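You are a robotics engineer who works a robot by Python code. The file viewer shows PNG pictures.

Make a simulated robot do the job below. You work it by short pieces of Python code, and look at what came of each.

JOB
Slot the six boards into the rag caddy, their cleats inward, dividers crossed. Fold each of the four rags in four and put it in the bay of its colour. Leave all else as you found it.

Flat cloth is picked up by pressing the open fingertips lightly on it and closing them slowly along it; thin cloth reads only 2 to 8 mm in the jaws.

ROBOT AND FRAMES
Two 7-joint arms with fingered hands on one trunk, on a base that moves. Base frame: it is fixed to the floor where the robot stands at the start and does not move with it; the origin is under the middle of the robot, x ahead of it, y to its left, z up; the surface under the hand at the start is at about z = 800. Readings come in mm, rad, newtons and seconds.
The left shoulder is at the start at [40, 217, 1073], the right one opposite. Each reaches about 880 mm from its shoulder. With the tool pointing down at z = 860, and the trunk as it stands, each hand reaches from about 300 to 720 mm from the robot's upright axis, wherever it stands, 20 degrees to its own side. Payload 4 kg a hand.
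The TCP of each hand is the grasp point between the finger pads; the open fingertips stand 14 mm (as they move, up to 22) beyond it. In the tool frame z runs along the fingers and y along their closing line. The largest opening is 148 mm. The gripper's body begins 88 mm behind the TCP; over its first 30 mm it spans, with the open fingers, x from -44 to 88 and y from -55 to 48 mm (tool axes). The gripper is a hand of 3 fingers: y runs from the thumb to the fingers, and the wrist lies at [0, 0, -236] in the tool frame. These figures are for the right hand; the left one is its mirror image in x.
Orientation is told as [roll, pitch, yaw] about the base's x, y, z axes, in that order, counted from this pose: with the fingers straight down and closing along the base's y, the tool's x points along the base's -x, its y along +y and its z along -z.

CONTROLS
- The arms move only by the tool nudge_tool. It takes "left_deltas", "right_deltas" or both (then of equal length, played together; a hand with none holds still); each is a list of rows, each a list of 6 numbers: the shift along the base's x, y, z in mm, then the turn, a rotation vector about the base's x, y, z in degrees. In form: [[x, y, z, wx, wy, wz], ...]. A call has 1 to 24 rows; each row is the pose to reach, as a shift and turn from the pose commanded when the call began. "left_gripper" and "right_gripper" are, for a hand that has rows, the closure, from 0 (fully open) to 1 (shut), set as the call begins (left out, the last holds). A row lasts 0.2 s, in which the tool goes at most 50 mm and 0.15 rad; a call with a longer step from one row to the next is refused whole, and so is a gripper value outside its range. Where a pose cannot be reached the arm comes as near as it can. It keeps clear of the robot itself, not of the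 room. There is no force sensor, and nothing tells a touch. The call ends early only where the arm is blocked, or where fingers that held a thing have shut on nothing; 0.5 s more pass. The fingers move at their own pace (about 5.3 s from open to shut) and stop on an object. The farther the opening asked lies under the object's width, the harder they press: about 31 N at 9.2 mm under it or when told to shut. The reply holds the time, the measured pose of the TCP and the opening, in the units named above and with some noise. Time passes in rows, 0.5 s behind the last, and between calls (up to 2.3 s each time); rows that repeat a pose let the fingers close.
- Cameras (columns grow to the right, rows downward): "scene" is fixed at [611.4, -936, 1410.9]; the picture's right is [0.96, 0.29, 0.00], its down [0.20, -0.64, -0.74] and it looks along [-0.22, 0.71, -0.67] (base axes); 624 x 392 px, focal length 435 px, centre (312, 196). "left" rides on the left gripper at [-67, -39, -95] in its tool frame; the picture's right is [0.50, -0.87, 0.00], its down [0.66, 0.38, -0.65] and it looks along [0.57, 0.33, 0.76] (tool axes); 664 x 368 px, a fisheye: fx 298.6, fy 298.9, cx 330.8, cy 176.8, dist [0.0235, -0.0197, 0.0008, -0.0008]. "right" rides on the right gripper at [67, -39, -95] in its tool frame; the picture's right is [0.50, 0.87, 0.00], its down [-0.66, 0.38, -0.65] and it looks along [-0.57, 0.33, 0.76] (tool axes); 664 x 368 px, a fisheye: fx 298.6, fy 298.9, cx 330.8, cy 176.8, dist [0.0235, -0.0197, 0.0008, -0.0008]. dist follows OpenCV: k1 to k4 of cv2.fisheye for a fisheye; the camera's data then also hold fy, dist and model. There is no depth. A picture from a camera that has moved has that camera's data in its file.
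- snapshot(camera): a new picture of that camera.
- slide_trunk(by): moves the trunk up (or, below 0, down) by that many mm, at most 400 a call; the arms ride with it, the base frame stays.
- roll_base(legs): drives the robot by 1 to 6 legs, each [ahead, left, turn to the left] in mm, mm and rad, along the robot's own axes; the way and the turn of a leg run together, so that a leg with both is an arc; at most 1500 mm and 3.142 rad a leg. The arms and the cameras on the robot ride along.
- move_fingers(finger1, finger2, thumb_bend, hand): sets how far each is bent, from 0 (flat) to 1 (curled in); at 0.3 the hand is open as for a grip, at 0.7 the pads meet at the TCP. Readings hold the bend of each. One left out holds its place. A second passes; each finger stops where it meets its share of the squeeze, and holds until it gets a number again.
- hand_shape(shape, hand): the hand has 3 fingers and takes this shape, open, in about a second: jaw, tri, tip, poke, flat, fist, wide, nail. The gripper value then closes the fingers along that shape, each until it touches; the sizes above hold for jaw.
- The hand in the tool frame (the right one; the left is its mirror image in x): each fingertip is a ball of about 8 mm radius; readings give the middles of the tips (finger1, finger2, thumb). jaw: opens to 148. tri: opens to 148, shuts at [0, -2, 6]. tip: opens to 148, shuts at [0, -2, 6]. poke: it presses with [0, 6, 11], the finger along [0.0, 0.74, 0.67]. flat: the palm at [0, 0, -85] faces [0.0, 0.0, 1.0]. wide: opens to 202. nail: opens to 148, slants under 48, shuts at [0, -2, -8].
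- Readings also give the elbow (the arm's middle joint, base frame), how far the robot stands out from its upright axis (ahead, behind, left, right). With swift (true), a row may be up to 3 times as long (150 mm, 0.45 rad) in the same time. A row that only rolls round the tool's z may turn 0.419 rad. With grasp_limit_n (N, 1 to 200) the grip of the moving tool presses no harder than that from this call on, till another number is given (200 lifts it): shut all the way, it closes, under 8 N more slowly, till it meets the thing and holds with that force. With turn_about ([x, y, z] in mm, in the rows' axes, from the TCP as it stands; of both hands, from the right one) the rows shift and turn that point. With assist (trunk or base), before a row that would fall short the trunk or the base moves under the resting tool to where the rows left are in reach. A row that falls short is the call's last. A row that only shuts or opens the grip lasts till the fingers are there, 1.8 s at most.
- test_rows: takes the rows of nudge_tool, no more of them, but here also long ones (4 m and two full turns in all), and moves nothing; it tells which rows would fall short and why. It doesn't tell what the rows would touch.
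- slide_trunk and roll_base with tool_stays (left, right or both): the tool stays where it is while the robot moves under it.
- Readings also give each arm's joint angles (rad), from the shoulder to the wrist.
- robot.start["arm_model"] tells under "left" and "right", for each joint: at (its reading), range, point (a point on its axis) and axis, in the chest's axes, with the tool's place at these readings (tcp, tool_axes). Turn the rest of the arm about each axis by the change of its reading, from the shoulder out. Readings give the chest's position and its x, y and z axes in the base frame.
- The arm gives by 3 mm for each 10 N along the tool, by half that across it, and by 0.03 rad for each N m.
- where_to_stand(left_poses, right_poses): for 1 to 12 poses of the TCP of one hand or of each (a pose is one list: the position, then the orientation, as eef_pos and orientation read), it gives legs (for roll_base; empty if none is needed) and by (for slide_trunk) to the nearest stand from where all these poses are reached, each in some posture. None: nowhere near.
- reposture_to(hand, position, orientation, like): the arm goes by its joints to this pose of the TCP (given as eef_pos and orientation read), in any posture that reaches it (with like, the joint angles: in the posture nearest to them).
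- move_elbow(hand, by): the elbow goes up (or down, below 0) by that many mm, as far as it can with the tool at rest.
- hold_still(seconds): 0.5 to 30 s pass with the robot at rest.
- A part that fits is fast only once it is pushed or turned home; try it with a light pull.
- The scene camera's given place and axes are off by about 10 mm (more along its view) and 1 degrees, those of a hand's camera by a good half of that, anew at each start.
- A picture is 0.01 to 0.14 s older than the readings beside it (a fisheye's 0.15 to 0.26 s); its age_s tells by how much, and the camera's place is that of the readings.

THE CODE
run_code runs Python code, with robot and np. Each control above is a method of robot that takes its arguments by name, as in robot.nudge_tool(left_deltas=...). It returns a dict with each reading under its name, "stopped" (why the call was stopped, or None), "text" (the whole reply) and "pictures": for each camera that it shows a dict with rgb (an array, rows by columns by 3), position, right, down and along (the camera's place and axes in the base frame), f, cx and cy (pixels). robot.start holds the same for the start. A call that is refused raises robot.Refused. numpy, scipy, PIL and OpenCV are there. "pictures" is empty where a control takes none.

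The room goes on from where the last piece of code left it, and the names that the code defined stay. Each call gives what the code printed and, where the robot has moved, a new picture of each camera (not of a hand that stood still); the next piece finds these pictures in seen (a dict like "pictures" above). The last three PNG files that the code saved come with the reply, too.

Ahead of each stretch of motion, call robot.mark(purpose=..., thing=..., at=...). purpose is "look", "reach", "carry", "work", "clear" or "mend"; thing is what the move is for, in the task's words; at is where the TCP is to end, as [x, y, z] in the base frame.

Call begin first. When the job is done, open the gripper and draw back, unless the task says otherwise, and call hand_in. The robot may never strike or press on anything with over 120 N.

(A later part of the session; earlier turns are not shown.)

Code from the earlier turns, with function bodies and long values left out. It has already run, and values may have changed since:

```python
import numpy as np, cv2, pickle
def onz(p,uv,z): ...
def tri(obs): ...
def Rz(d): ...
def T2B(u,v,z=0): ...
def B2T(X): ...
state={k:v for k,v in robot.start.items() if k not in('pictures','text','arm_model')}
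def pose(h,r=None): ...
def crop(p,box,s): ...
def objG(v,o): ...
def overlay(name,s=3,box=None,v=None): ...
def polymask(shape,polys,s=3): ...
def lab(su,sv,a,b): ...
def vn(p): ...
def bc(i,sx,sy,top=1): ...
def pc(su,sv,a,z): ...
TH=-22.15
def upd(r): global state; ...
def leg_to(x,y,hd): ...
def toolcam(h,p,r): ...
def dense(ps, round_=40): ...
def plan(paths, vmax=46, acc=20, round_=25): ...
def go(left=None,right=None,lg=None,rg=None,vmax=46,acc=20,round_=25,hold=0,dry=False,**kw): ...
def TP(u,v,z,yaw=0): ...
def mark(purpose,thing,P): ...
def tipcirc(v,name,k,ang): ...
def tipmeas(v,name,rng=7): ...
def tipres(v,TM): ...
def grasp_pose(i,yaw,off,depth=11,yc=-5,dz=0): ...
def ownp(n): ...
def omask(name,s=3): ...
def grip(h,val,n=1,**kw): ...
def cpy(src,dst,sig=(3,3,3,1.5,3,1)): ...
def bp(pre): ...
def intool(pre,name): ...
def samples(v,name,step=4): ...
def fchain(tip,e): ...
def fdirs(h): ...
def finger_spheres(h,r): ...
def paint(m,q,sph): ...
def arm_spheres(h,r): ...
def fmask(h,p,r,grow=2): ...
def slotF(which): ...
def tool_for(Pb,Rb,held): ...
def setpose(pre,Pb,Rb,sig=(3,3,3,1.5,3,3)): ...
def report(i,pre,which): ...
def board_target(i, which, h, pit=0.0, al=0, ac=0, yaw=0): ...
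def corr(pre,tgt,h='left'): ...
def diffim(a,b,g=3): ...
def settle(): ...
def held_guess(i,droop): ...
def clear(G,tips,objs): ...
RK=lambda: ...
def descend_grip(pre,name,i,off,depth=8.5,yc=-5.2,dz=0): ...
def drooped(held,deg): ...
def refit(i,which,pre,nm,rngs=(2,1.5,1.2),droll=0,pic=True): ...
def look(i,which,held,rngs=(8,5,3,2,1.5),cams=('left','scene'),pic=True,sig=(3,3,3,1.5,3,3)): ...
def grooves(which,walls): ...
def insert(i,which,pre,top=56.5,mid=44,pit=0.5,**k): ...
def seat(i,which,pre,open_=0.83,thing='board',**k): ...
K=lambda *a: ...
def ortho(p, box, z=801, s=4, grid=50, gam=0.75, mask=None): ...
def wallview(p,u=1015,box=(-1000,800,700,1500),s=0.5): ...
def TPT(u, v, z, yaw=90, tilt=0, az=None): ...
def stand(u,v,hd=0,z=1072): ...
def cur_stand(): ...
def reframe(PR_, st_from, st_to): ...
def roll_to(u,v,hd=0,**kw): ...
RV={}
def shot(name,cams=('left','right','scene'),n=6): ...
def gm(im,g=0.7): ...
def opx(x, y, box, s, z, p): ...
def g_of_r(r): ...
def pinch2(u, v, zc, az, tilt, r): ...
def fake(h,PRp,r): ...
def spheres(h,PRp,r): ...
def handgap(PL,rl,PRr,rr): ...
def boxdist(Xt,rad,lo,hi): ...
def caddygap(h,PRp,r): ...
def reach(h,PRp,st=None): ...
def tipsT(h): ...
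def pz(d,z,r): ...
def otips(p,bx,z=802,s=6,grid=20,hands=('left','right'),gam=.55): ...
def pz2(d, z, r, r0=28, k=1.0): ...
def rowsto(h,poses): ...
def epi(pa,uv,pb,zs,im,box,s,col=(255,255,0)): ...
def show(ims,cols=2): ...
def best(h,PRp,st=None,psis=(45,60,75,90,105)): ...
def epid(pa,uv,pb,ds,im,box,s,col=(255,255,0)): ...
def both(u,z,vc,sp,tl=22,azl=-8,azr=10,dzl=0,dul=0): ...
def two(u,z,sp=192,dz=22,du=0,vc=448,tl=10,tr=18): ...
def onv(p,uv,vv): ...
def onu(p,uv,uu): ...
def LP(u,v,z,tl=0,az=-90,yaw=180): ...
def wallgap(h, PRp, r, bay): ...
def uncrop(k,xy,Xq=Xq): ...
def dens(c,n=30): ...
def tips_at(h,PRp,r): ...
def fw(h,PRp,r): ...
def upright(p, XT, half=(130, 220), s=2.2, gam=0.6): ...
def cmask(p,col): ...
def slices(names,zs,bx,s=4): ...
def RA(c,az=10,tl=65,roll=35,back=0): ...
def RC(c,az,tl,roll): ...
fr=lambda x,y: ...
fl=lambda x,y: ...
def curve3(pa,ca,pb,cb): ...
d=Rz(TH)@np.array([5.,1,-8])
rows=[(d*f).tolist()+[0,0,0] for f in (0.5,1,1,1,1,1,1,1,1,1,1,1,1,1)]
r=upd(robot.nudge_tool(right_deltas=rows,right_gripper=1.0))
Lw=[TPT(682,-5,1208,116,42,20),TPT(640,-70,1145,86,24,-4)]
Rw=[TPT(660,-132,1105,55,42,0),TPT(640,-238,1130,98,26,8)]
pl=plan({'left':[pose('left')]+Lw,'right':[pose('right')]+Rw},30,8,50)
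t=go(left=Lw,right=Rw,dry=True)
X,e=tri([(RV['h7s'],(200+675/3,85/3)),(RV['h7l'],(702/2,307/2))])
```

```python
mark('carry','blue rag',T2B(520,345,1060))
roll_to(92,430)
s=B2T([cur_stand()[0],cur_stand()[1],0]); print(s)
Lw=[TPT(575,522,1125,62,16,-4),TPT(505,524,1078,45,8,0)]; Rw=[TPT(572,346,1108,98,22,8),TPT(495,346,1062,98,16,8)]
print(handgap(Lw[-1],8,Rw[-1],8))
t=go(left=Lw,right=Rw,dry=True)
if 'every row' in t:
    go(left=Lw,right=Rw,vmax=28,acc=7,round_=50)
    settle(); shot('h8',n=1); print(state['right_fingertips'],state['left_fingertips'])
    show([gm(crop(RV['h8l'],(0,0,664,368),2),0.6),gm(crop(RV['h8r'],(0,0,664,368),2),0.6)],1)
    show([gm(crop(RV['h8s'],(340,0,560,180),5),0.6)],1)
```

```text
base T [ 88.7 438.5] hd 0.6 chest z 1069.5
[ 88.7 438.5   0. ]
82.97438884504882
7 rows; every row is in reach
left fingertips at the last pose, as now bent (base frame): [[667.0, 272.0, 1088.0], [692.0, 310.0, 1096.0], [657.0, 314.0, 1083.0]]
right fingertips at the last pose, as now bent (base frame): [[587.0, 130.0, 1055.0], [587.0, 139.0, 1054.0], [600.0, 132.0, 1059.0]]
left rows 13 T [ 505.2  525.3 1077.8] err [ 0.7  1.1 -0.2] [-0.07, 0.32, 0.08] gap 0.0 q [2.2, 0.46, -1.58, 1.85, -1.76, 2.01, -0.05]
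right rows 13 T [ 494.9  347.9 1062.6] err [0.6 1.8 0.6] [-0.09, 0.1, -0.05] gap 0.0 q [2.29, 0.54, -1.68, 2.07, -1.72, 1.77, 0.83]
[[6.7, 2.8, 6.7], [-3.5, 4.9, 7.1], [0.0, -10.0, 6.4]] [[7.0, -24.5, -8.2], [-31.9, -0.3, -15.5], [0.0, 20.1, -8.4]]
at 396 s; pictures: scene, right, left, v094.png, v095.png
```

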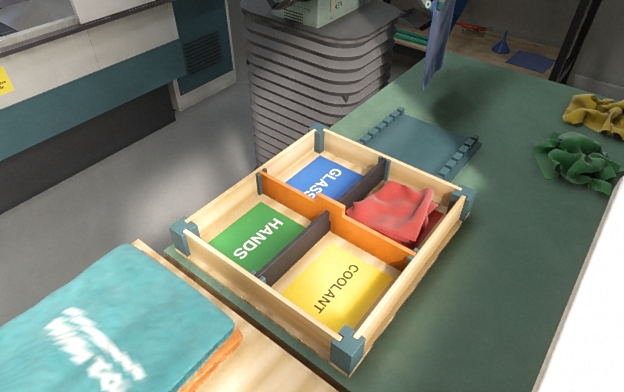

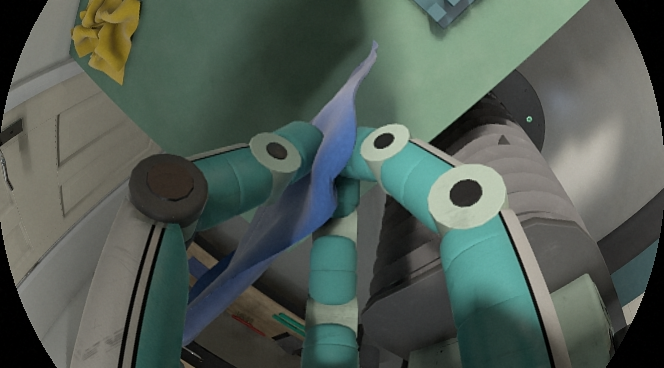

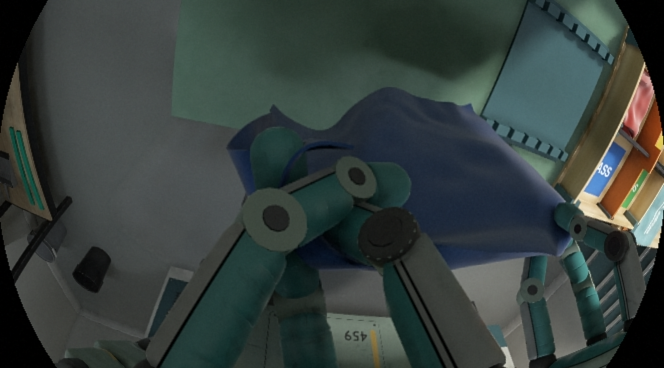

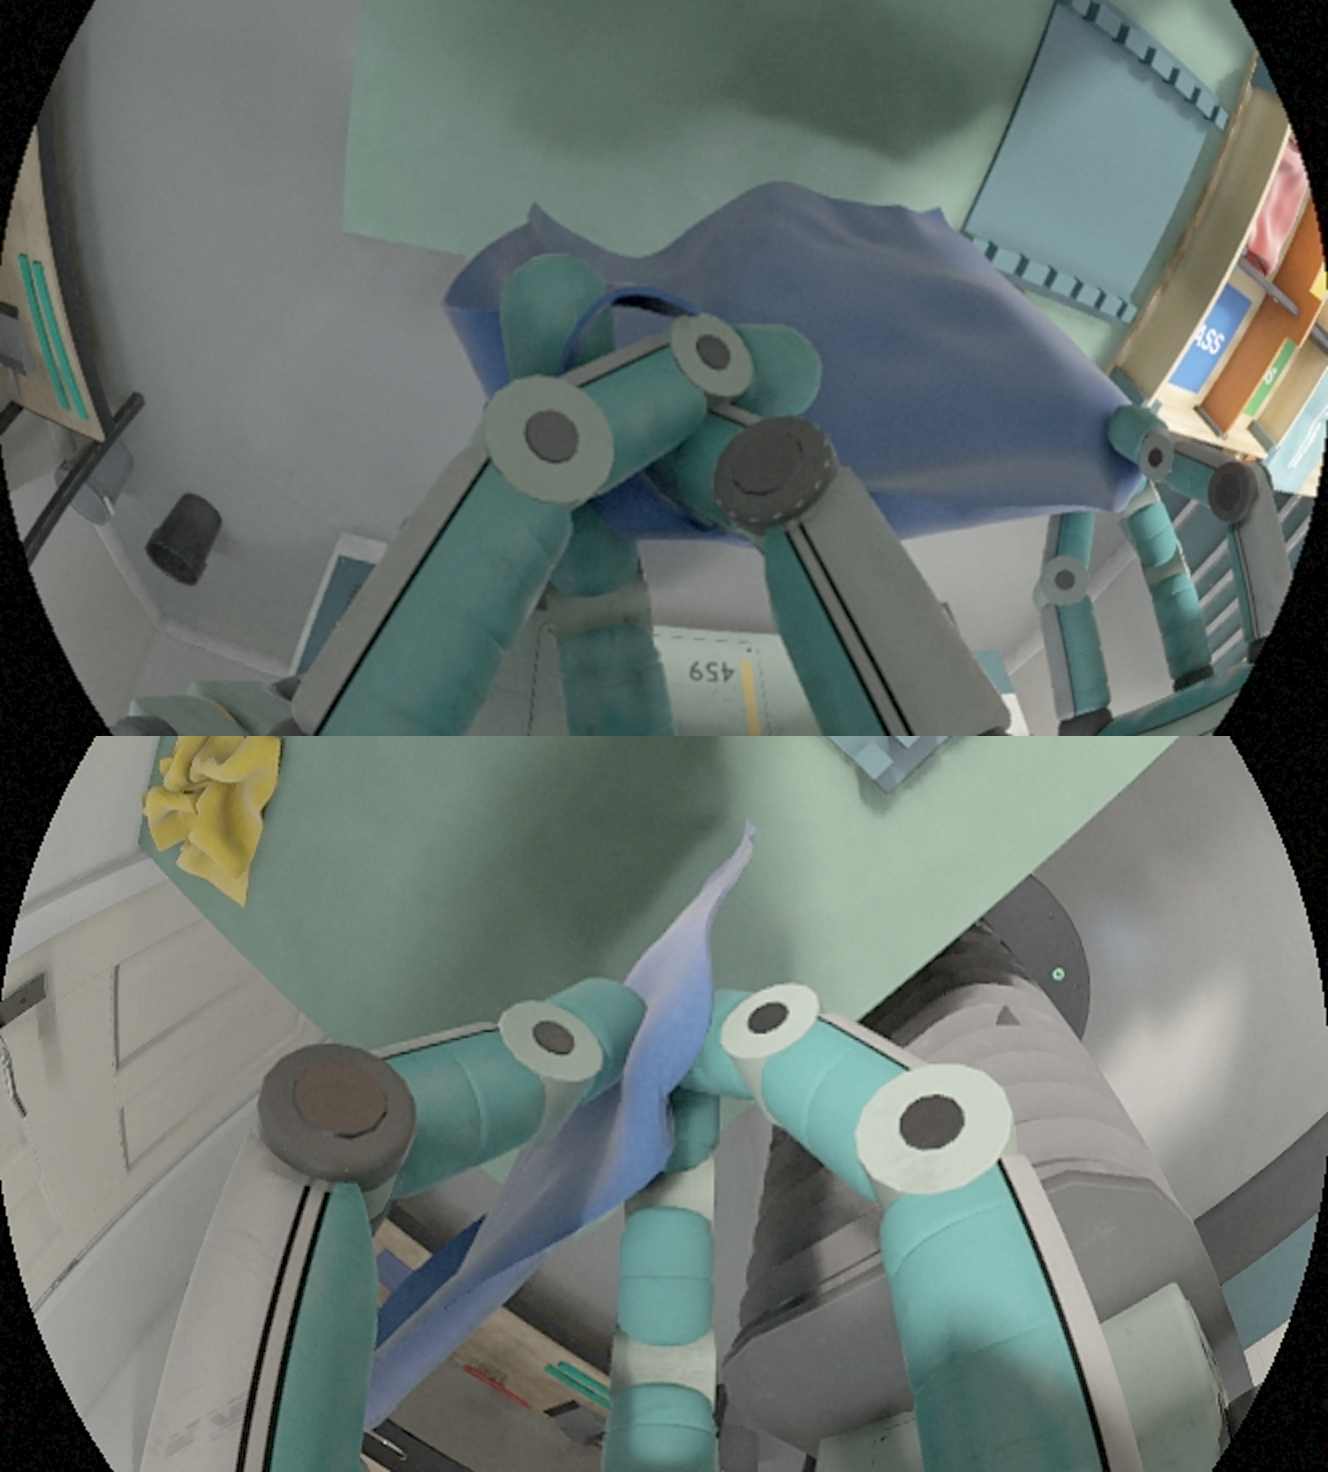

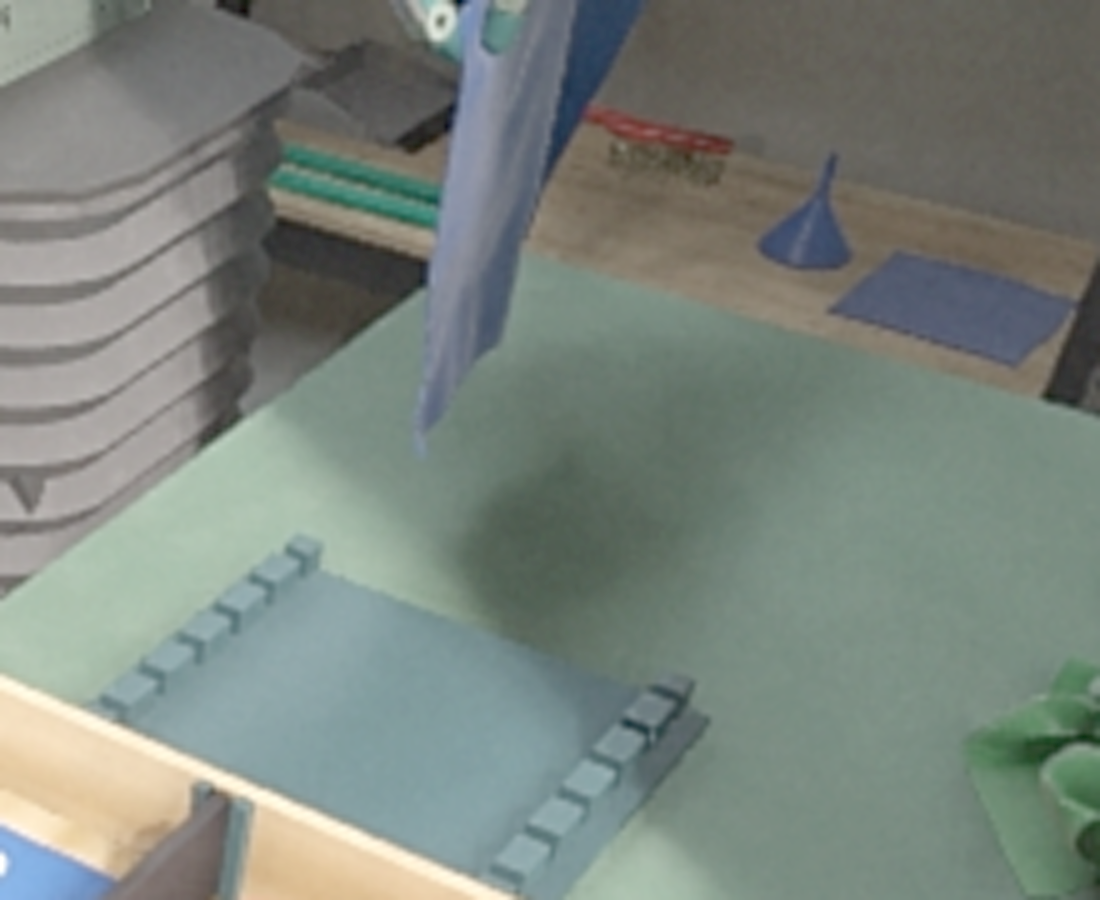

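```python
X,e=tri([(RV['h8s'],(340+420/5,458/5)),(RV['h8r'],(750/2,86/2)),(RV['h8l'],(940/2,209/2))]); print('bottom R',B2T(X),e)
for z in (810,830,850,870): print(z,B2T(onz(RV['h8l'],np.array([(535/2,202/2),(780/2,182/2),(640/2,256/2)]),z)).round().tolist())
print(tipsT('left'),tipsT('right'))
show([gm(crop(RV['h8l'],(200,70,600,290),4),0.6)],1)
```

```text
bottom R [514.6 337.9 850.8] [1.0, 1.6, 1.2]
810 [[434.0, 580.0, 810.0], [488.0, 429.0, 810.0], [413.0, 504.0, 810.0]]
830 [[442.0, 578.0, 830.0], [493.0, 436.0, 830.0], [422.0, 506.0, 830.0]]
850 [[449.0, 576.0, 850.0], [497.0, 442.0, 850.0], [430.0, 508.0, 850.0]]
870 [[457.0, 574.0, 870.0], [502.0, 448.0, 870.0], [439.0, 510.0, 870.0]]
[[ 516.5  503.2 1087.8]
 [ 525.8  547.8 1096.2]
 [ 490.1  539.6 1084.3]] [[ 495.   341.1 1055.2]
 [ 491.7  351.  1054.2]
 [ 506.2  349.5 1059. ]]
at 396 s; pictures: v096.png
```

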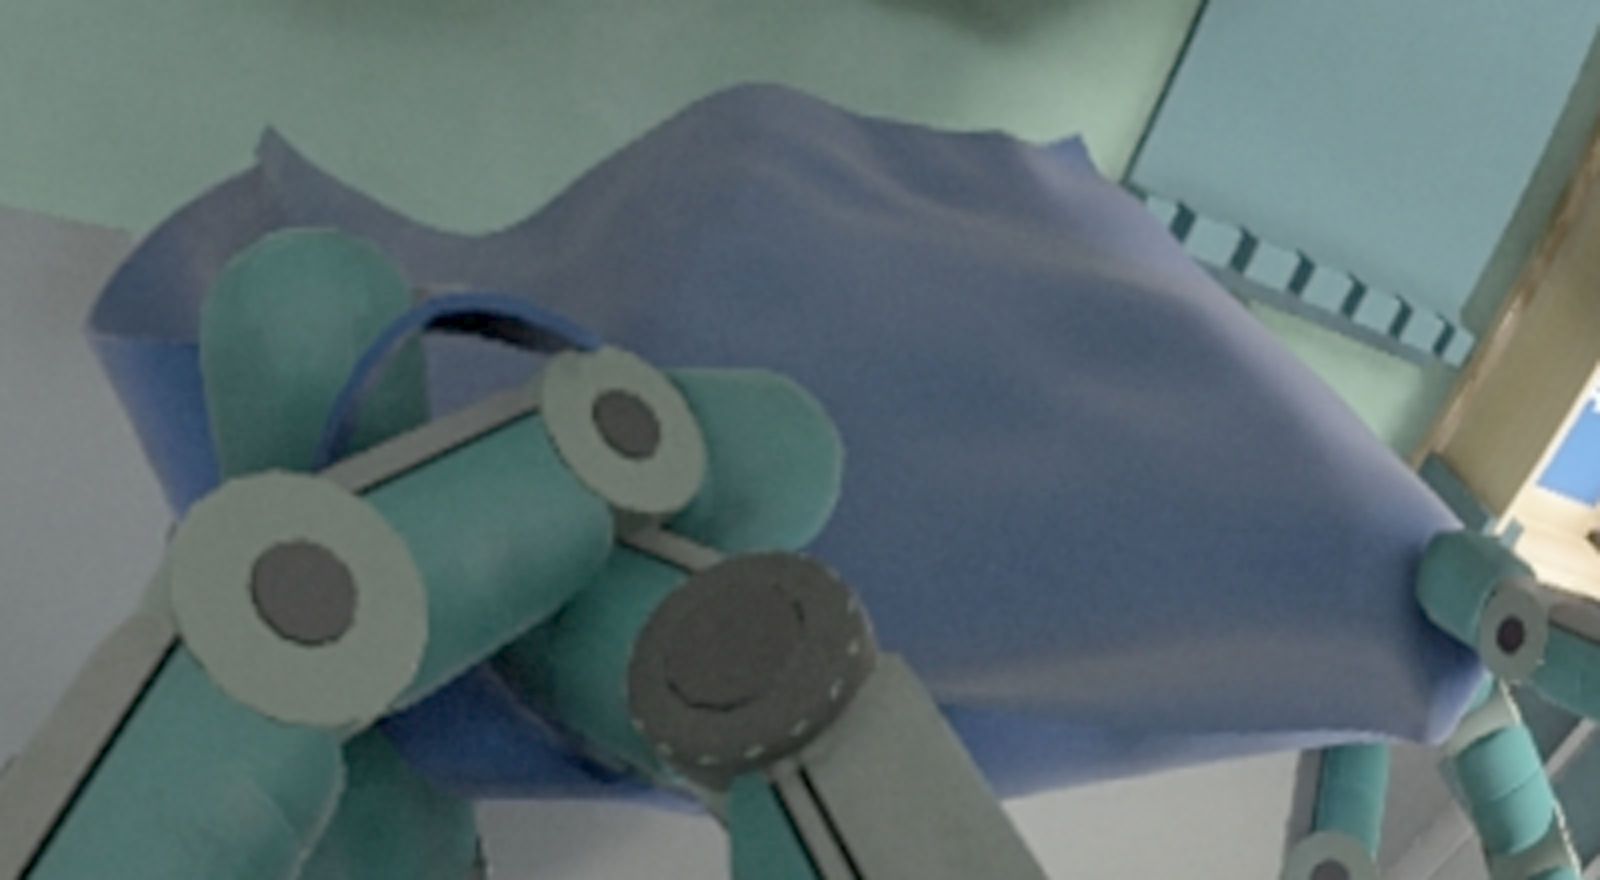

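```python
def tb(u,z,dz=14,du=6,vl=525,vr=346,yl=45,yr=98,tl=8,tr=16): return TPT(u+du,vl,z+dz,yl,tl,0),TPT(u,vr,z,yr,tr,8)
W=[tb(495,1022),tb(518,996),tb(605,979),tb(718,902,tl=10)]
Lw=[w[0] for w in W]; Rw=[w[1] for w in W]
t=go(left=Lw,right=Rw,dry=True)
if 'every row' in t:
    mark('work','blue rag',Rw[-1][0])
    go(left=Lw,right=Rw,vmax=24,acc=7,round_=25)
    settle(); shot('h9',n=2); print(state['right_fingertips'],state['left_fingertips'])
    show([gm(crop(RV['h9l'],(0,0,664,368),2),0.6),gm(crop(RV['h9r'],(0,0,664,368),2),0.6)],1)
    show([gm(crop(RV['h9s'],(400,0,624,180),5),0.6)],1)
    bx=(500,800,280,640); show([ortho(RV['h9'+c],bx,z=802,s=2.5,grid=50,gam=.6) for c in 'lrs'],2)
```

```text
8 rows; every row is in reach
left fingertips at the last pose, as now bent (base frame): [[869.0, 190.0, 926.0], [894.0, 227.0, 936.0], [859.0, 233.0, 922.0]]
right fingertips at the last pose, as now bent (base frame): [[793.0, 44.0, 895.0], [793.0, 53.0, 894.0], [806.0, 47.0, 899.0]]
left rows 16 T [723.8 524.8 915.3] err [-0.2 -0.1 -0.7] [0.19, 0.15, 0.35] gap 0.0 q [1.83, 0.24, -1.79, 1.16, -1.93, 1.7, -0.41]
right rows 16 T [718.1 345.6 901. ] err [-0.1 -0.4 -1. ] [-0.07, 0.21, -0.05] gap 0.0 q [1.86, 0.37, -1.87, 1.4, -1.92, 1.48, 0.47]
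[[6.7, 2.8, 6.7], [-3.5, 4.9, 7.1], [0.0, -10.0, 6.4]] [[7.3, -24.7, -9.2], [-32.0, -0.8, -16.2], [0.6, 20.7, -6.8]]
at 404 s; pictures: scene, right, left, v097.png, v098.png, v099.png
```

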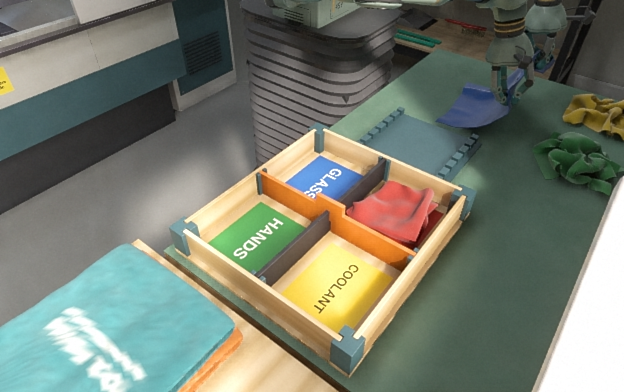

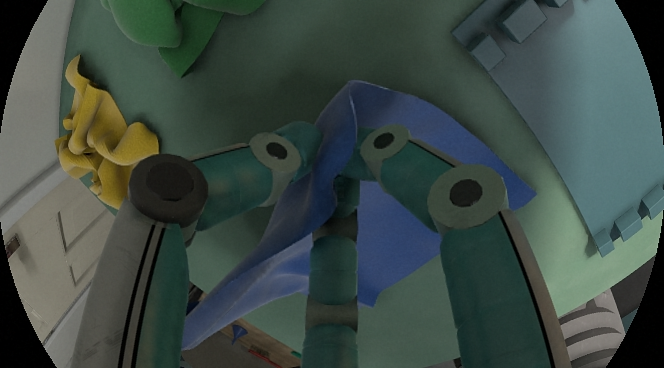

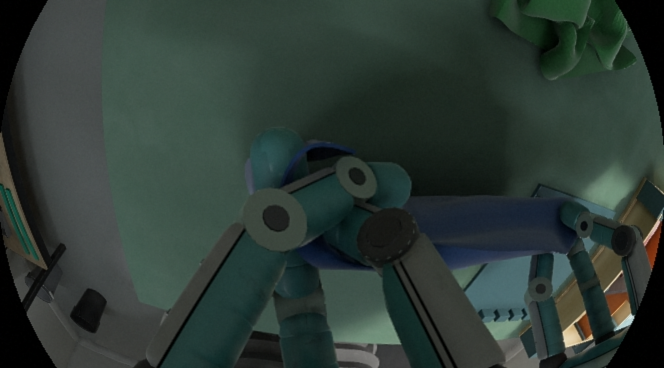

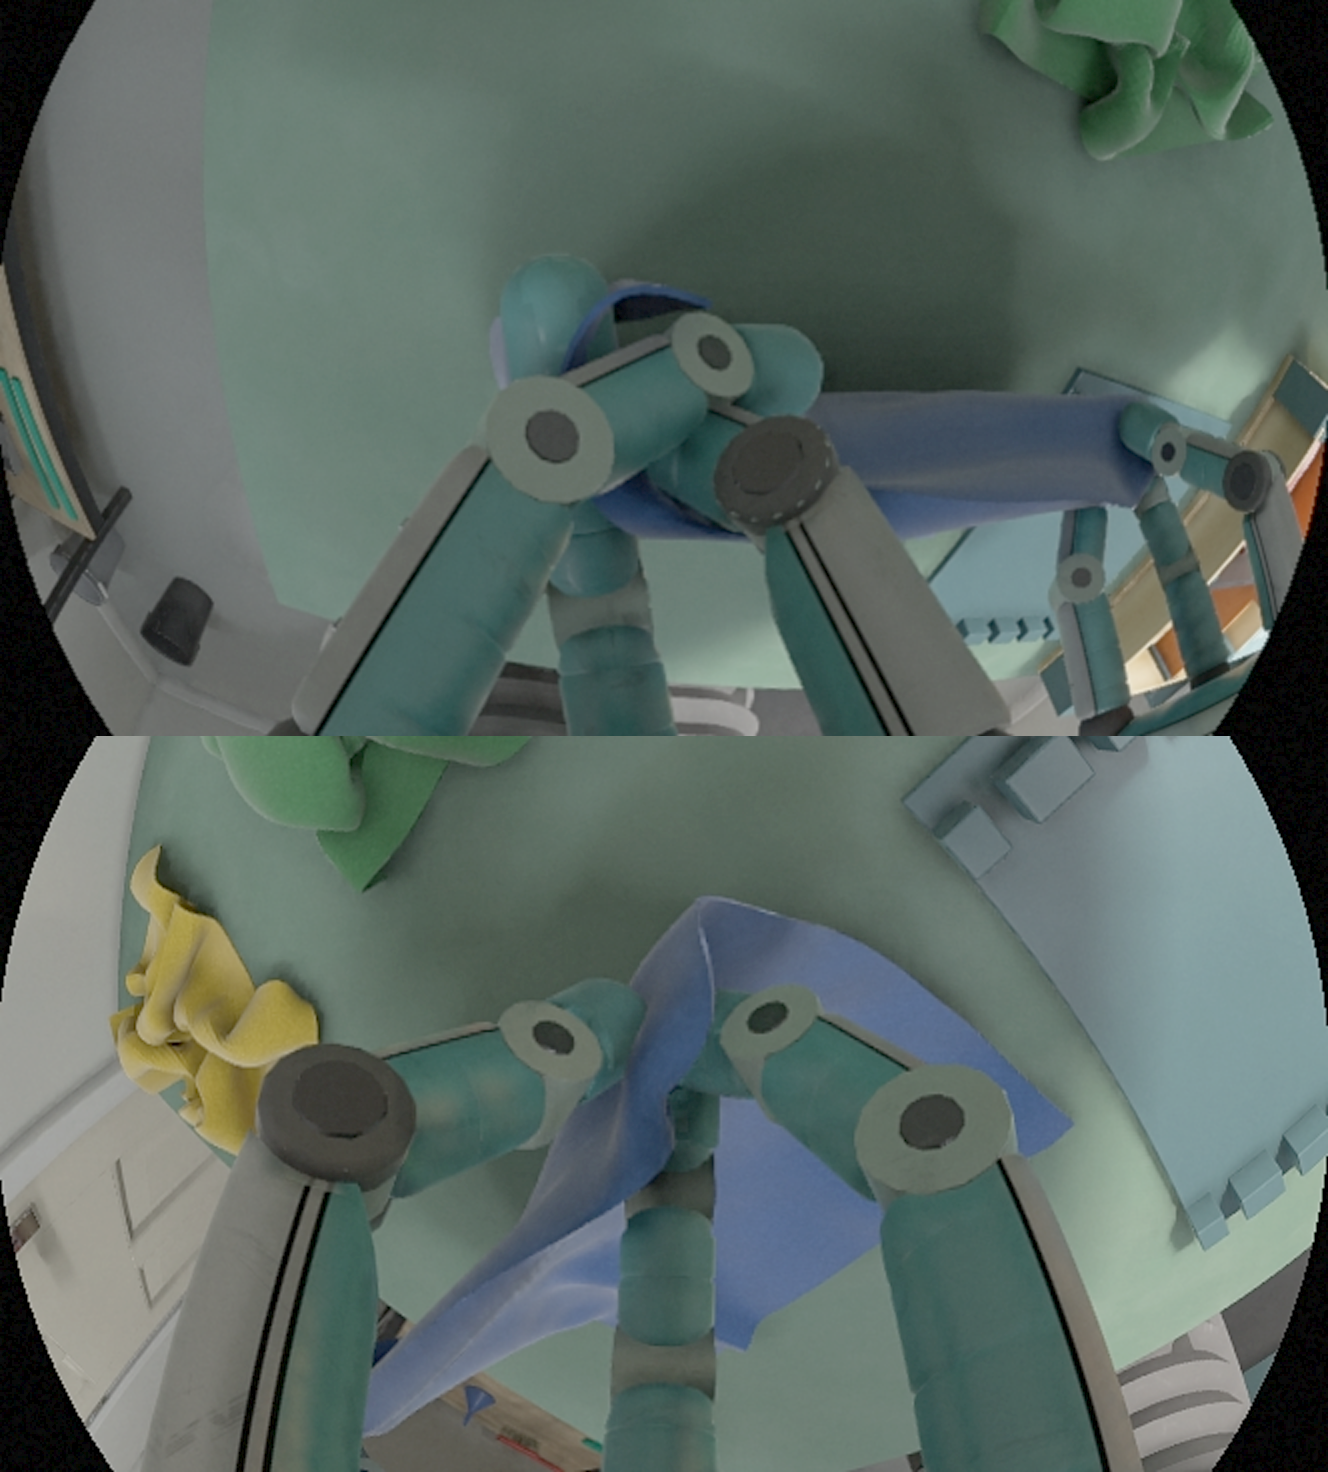

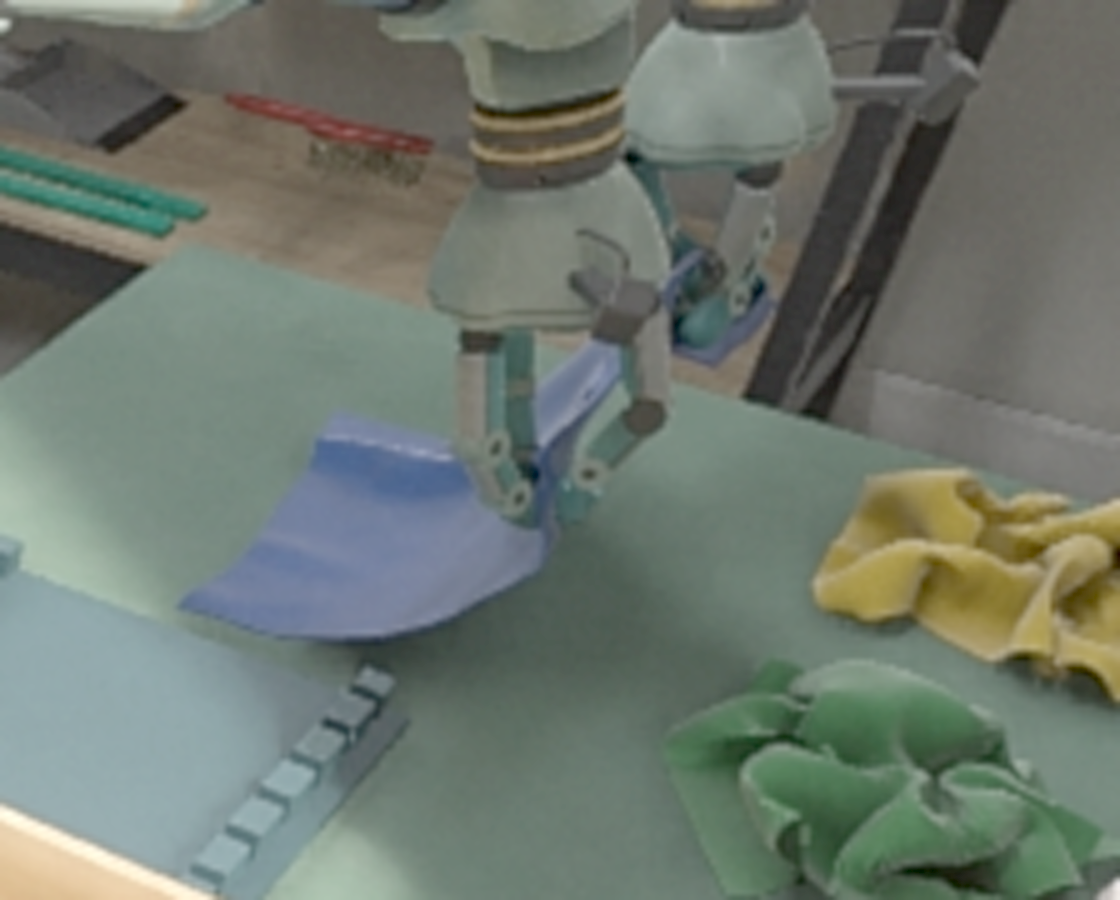

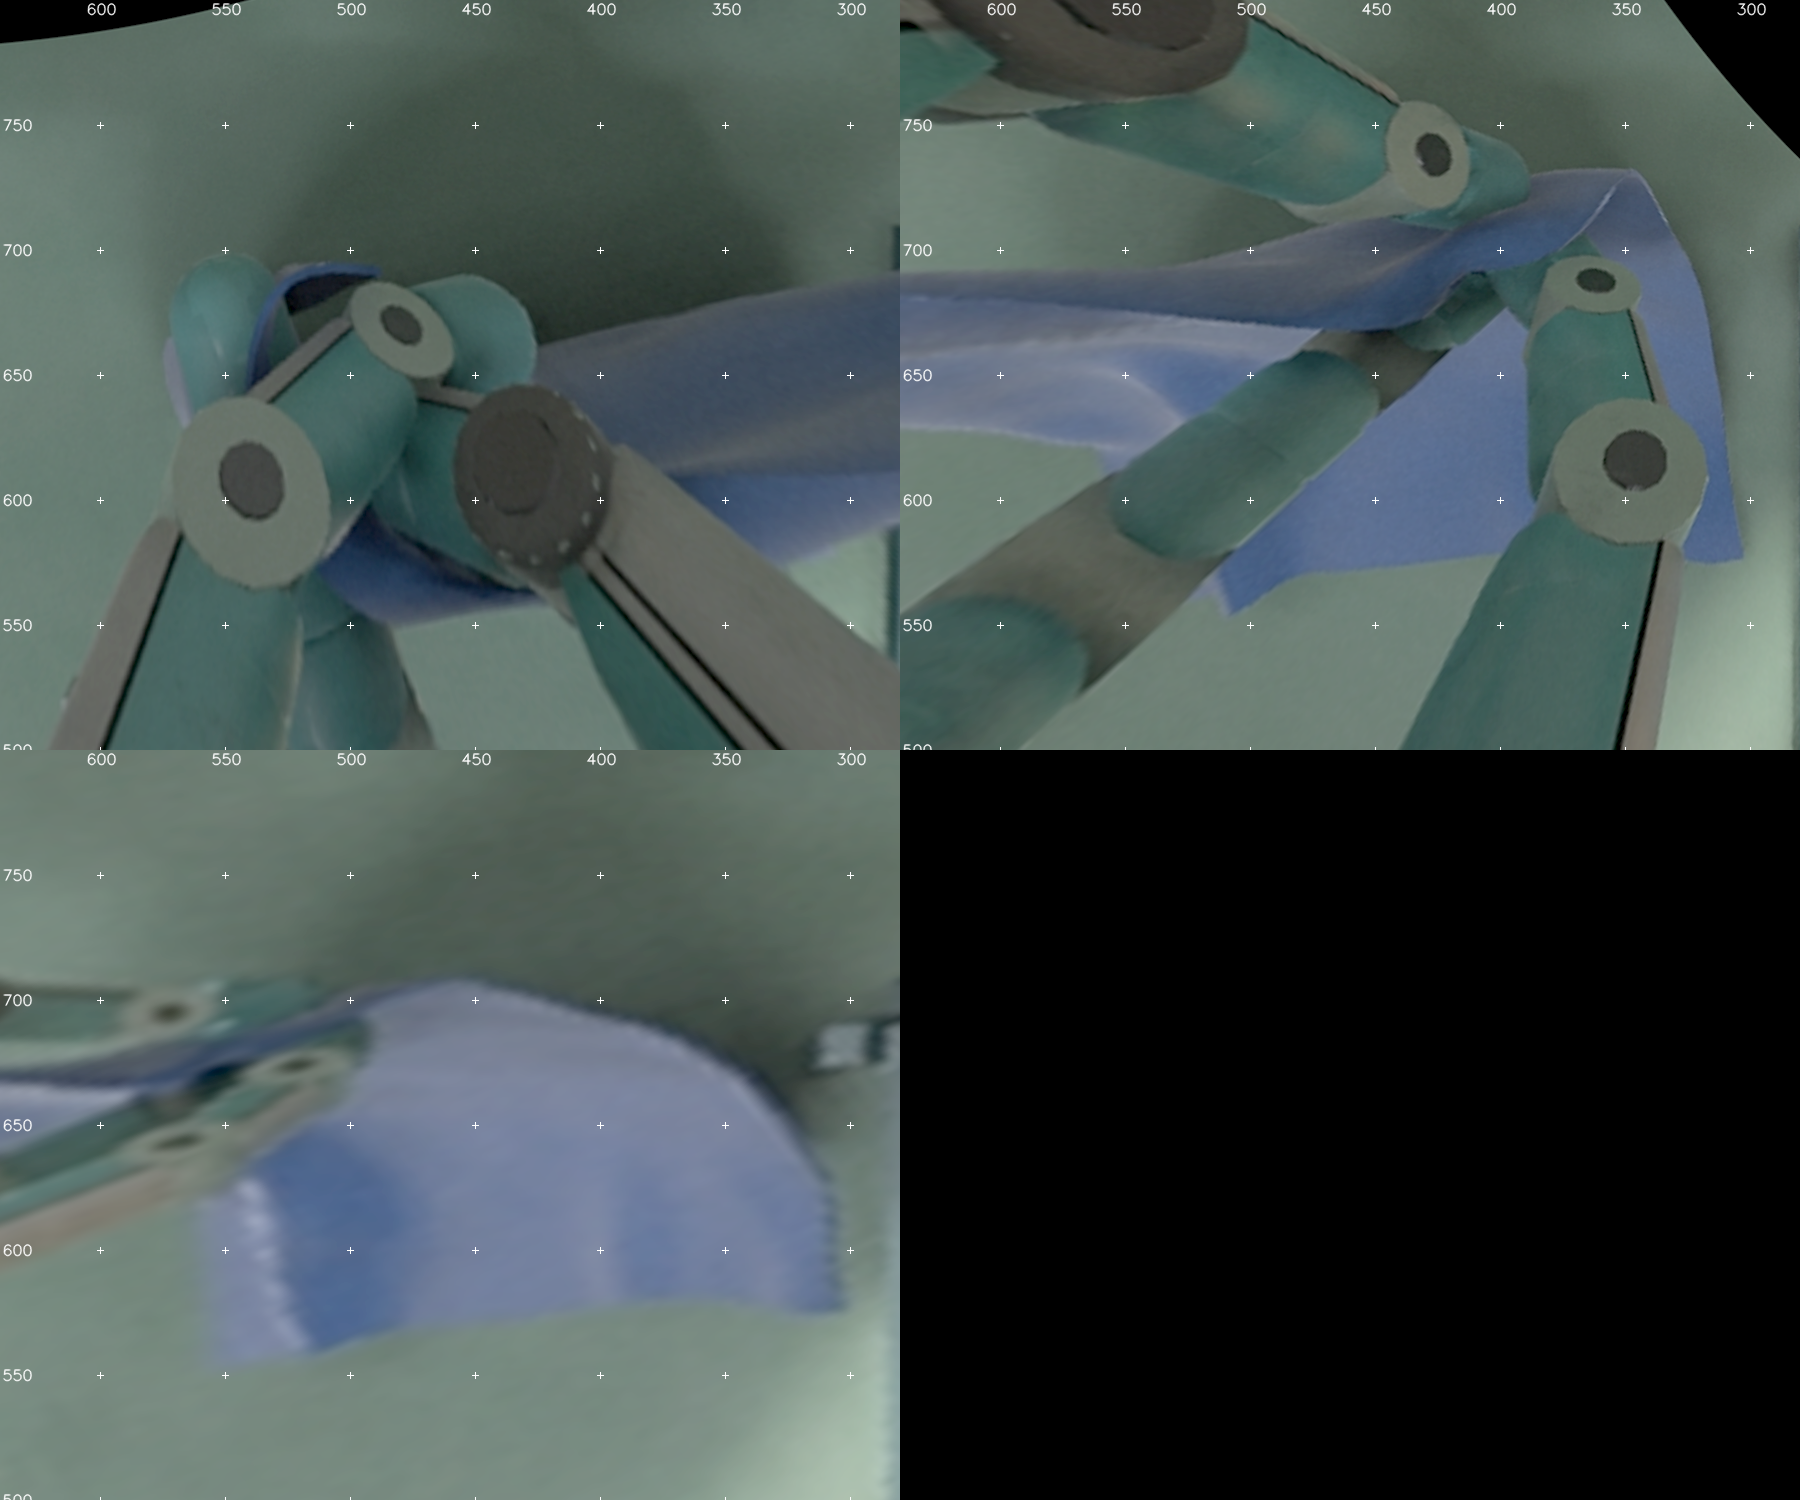

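```python
Lw=[TPT(688,524,905,45,8,0),TPT(638,523,874,45,8,0),TPT(603,522,843,45,6,0),TPT(593,521,826,45,5,0)]
Rw=[TPT(708,344,882,98,18,8),TPT(678,341,860,96,22,6),TPT(655,339,840,95,26,5),TPT(647,338,829,95,28,5)]
print([round(handgap(a,8,b,8)) for a,b in zip(Lw,Rw)],[round(np.linalg.norm(a[0]-b[0])) for a,b in zip(Lw,Rw)])
t=go(left=Lw,right=Rw,dry=True)
if 'every row' in t:
    mark('work','blue rag',Rw[-1][0])
    go(left=Lw,right=Rw,vmax=22,acc=7,round_=20)
    settle(); shot('i1',n=3); print(tipsT('left'),tipsT('right'))
    show([gm(crop(RV['i1l'],(0,0,664,368),2),0.55),gm(crop(RV['i1r'],(0,0,664,368),2),0.55)],1)
    show([gm(crop(RV['i1s'],(410,30,550,150),8),0.6)],1)
    bx=(500,760,280,600); show([otips(RV['i1'+c],bx,z=803,s=2.8,grid=20,gam=.55) for c in 'lrs'],2)
```

```text
[84, 84, 86, 87] [183, 187, 190, 191]
5 rows; every row is in reach
left fingertips at the last pose, as now bent (base frame): [[748.0, 235.0, 837.0], [774.0, 272.0, 845.0], [738.0, 278.0, 833.0]]
right fingertips at the last pose, as now bent (base frame): [[725.0, 64.0, 823.0], [726.0, 73.0, 821.0], [737.0, 66.0, 829.0]]
left rows 10 T [593.3 519.6 827.1] err [-0.3 -1.4  1.1] [-0.04, -0.23, -0.28] gap 0.0 q [1.71, 0.4, -1.79, 1.76, -2.05, 1.62, 0.06]
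right rows 10 T [645.9 340.3 829.9] err [-0.2  2.6  0.9] [0.09, -0.11, 0.43] gap 0.0 q [1.78, 0.51, -1.96, 1.96, -2.42, 1.37, 1.13]
[[605.  497.8 837.1]
 [614.9 542.  844.6]
 [579.2 533.4 832.2]] [[647.1 333.7 822.5]
 [644.4 343.7 821.1]
 [657.5 341.4 828.8]]
at 407 s; pictures: scene, right, left, v100.png, v101.png, v102.png
```

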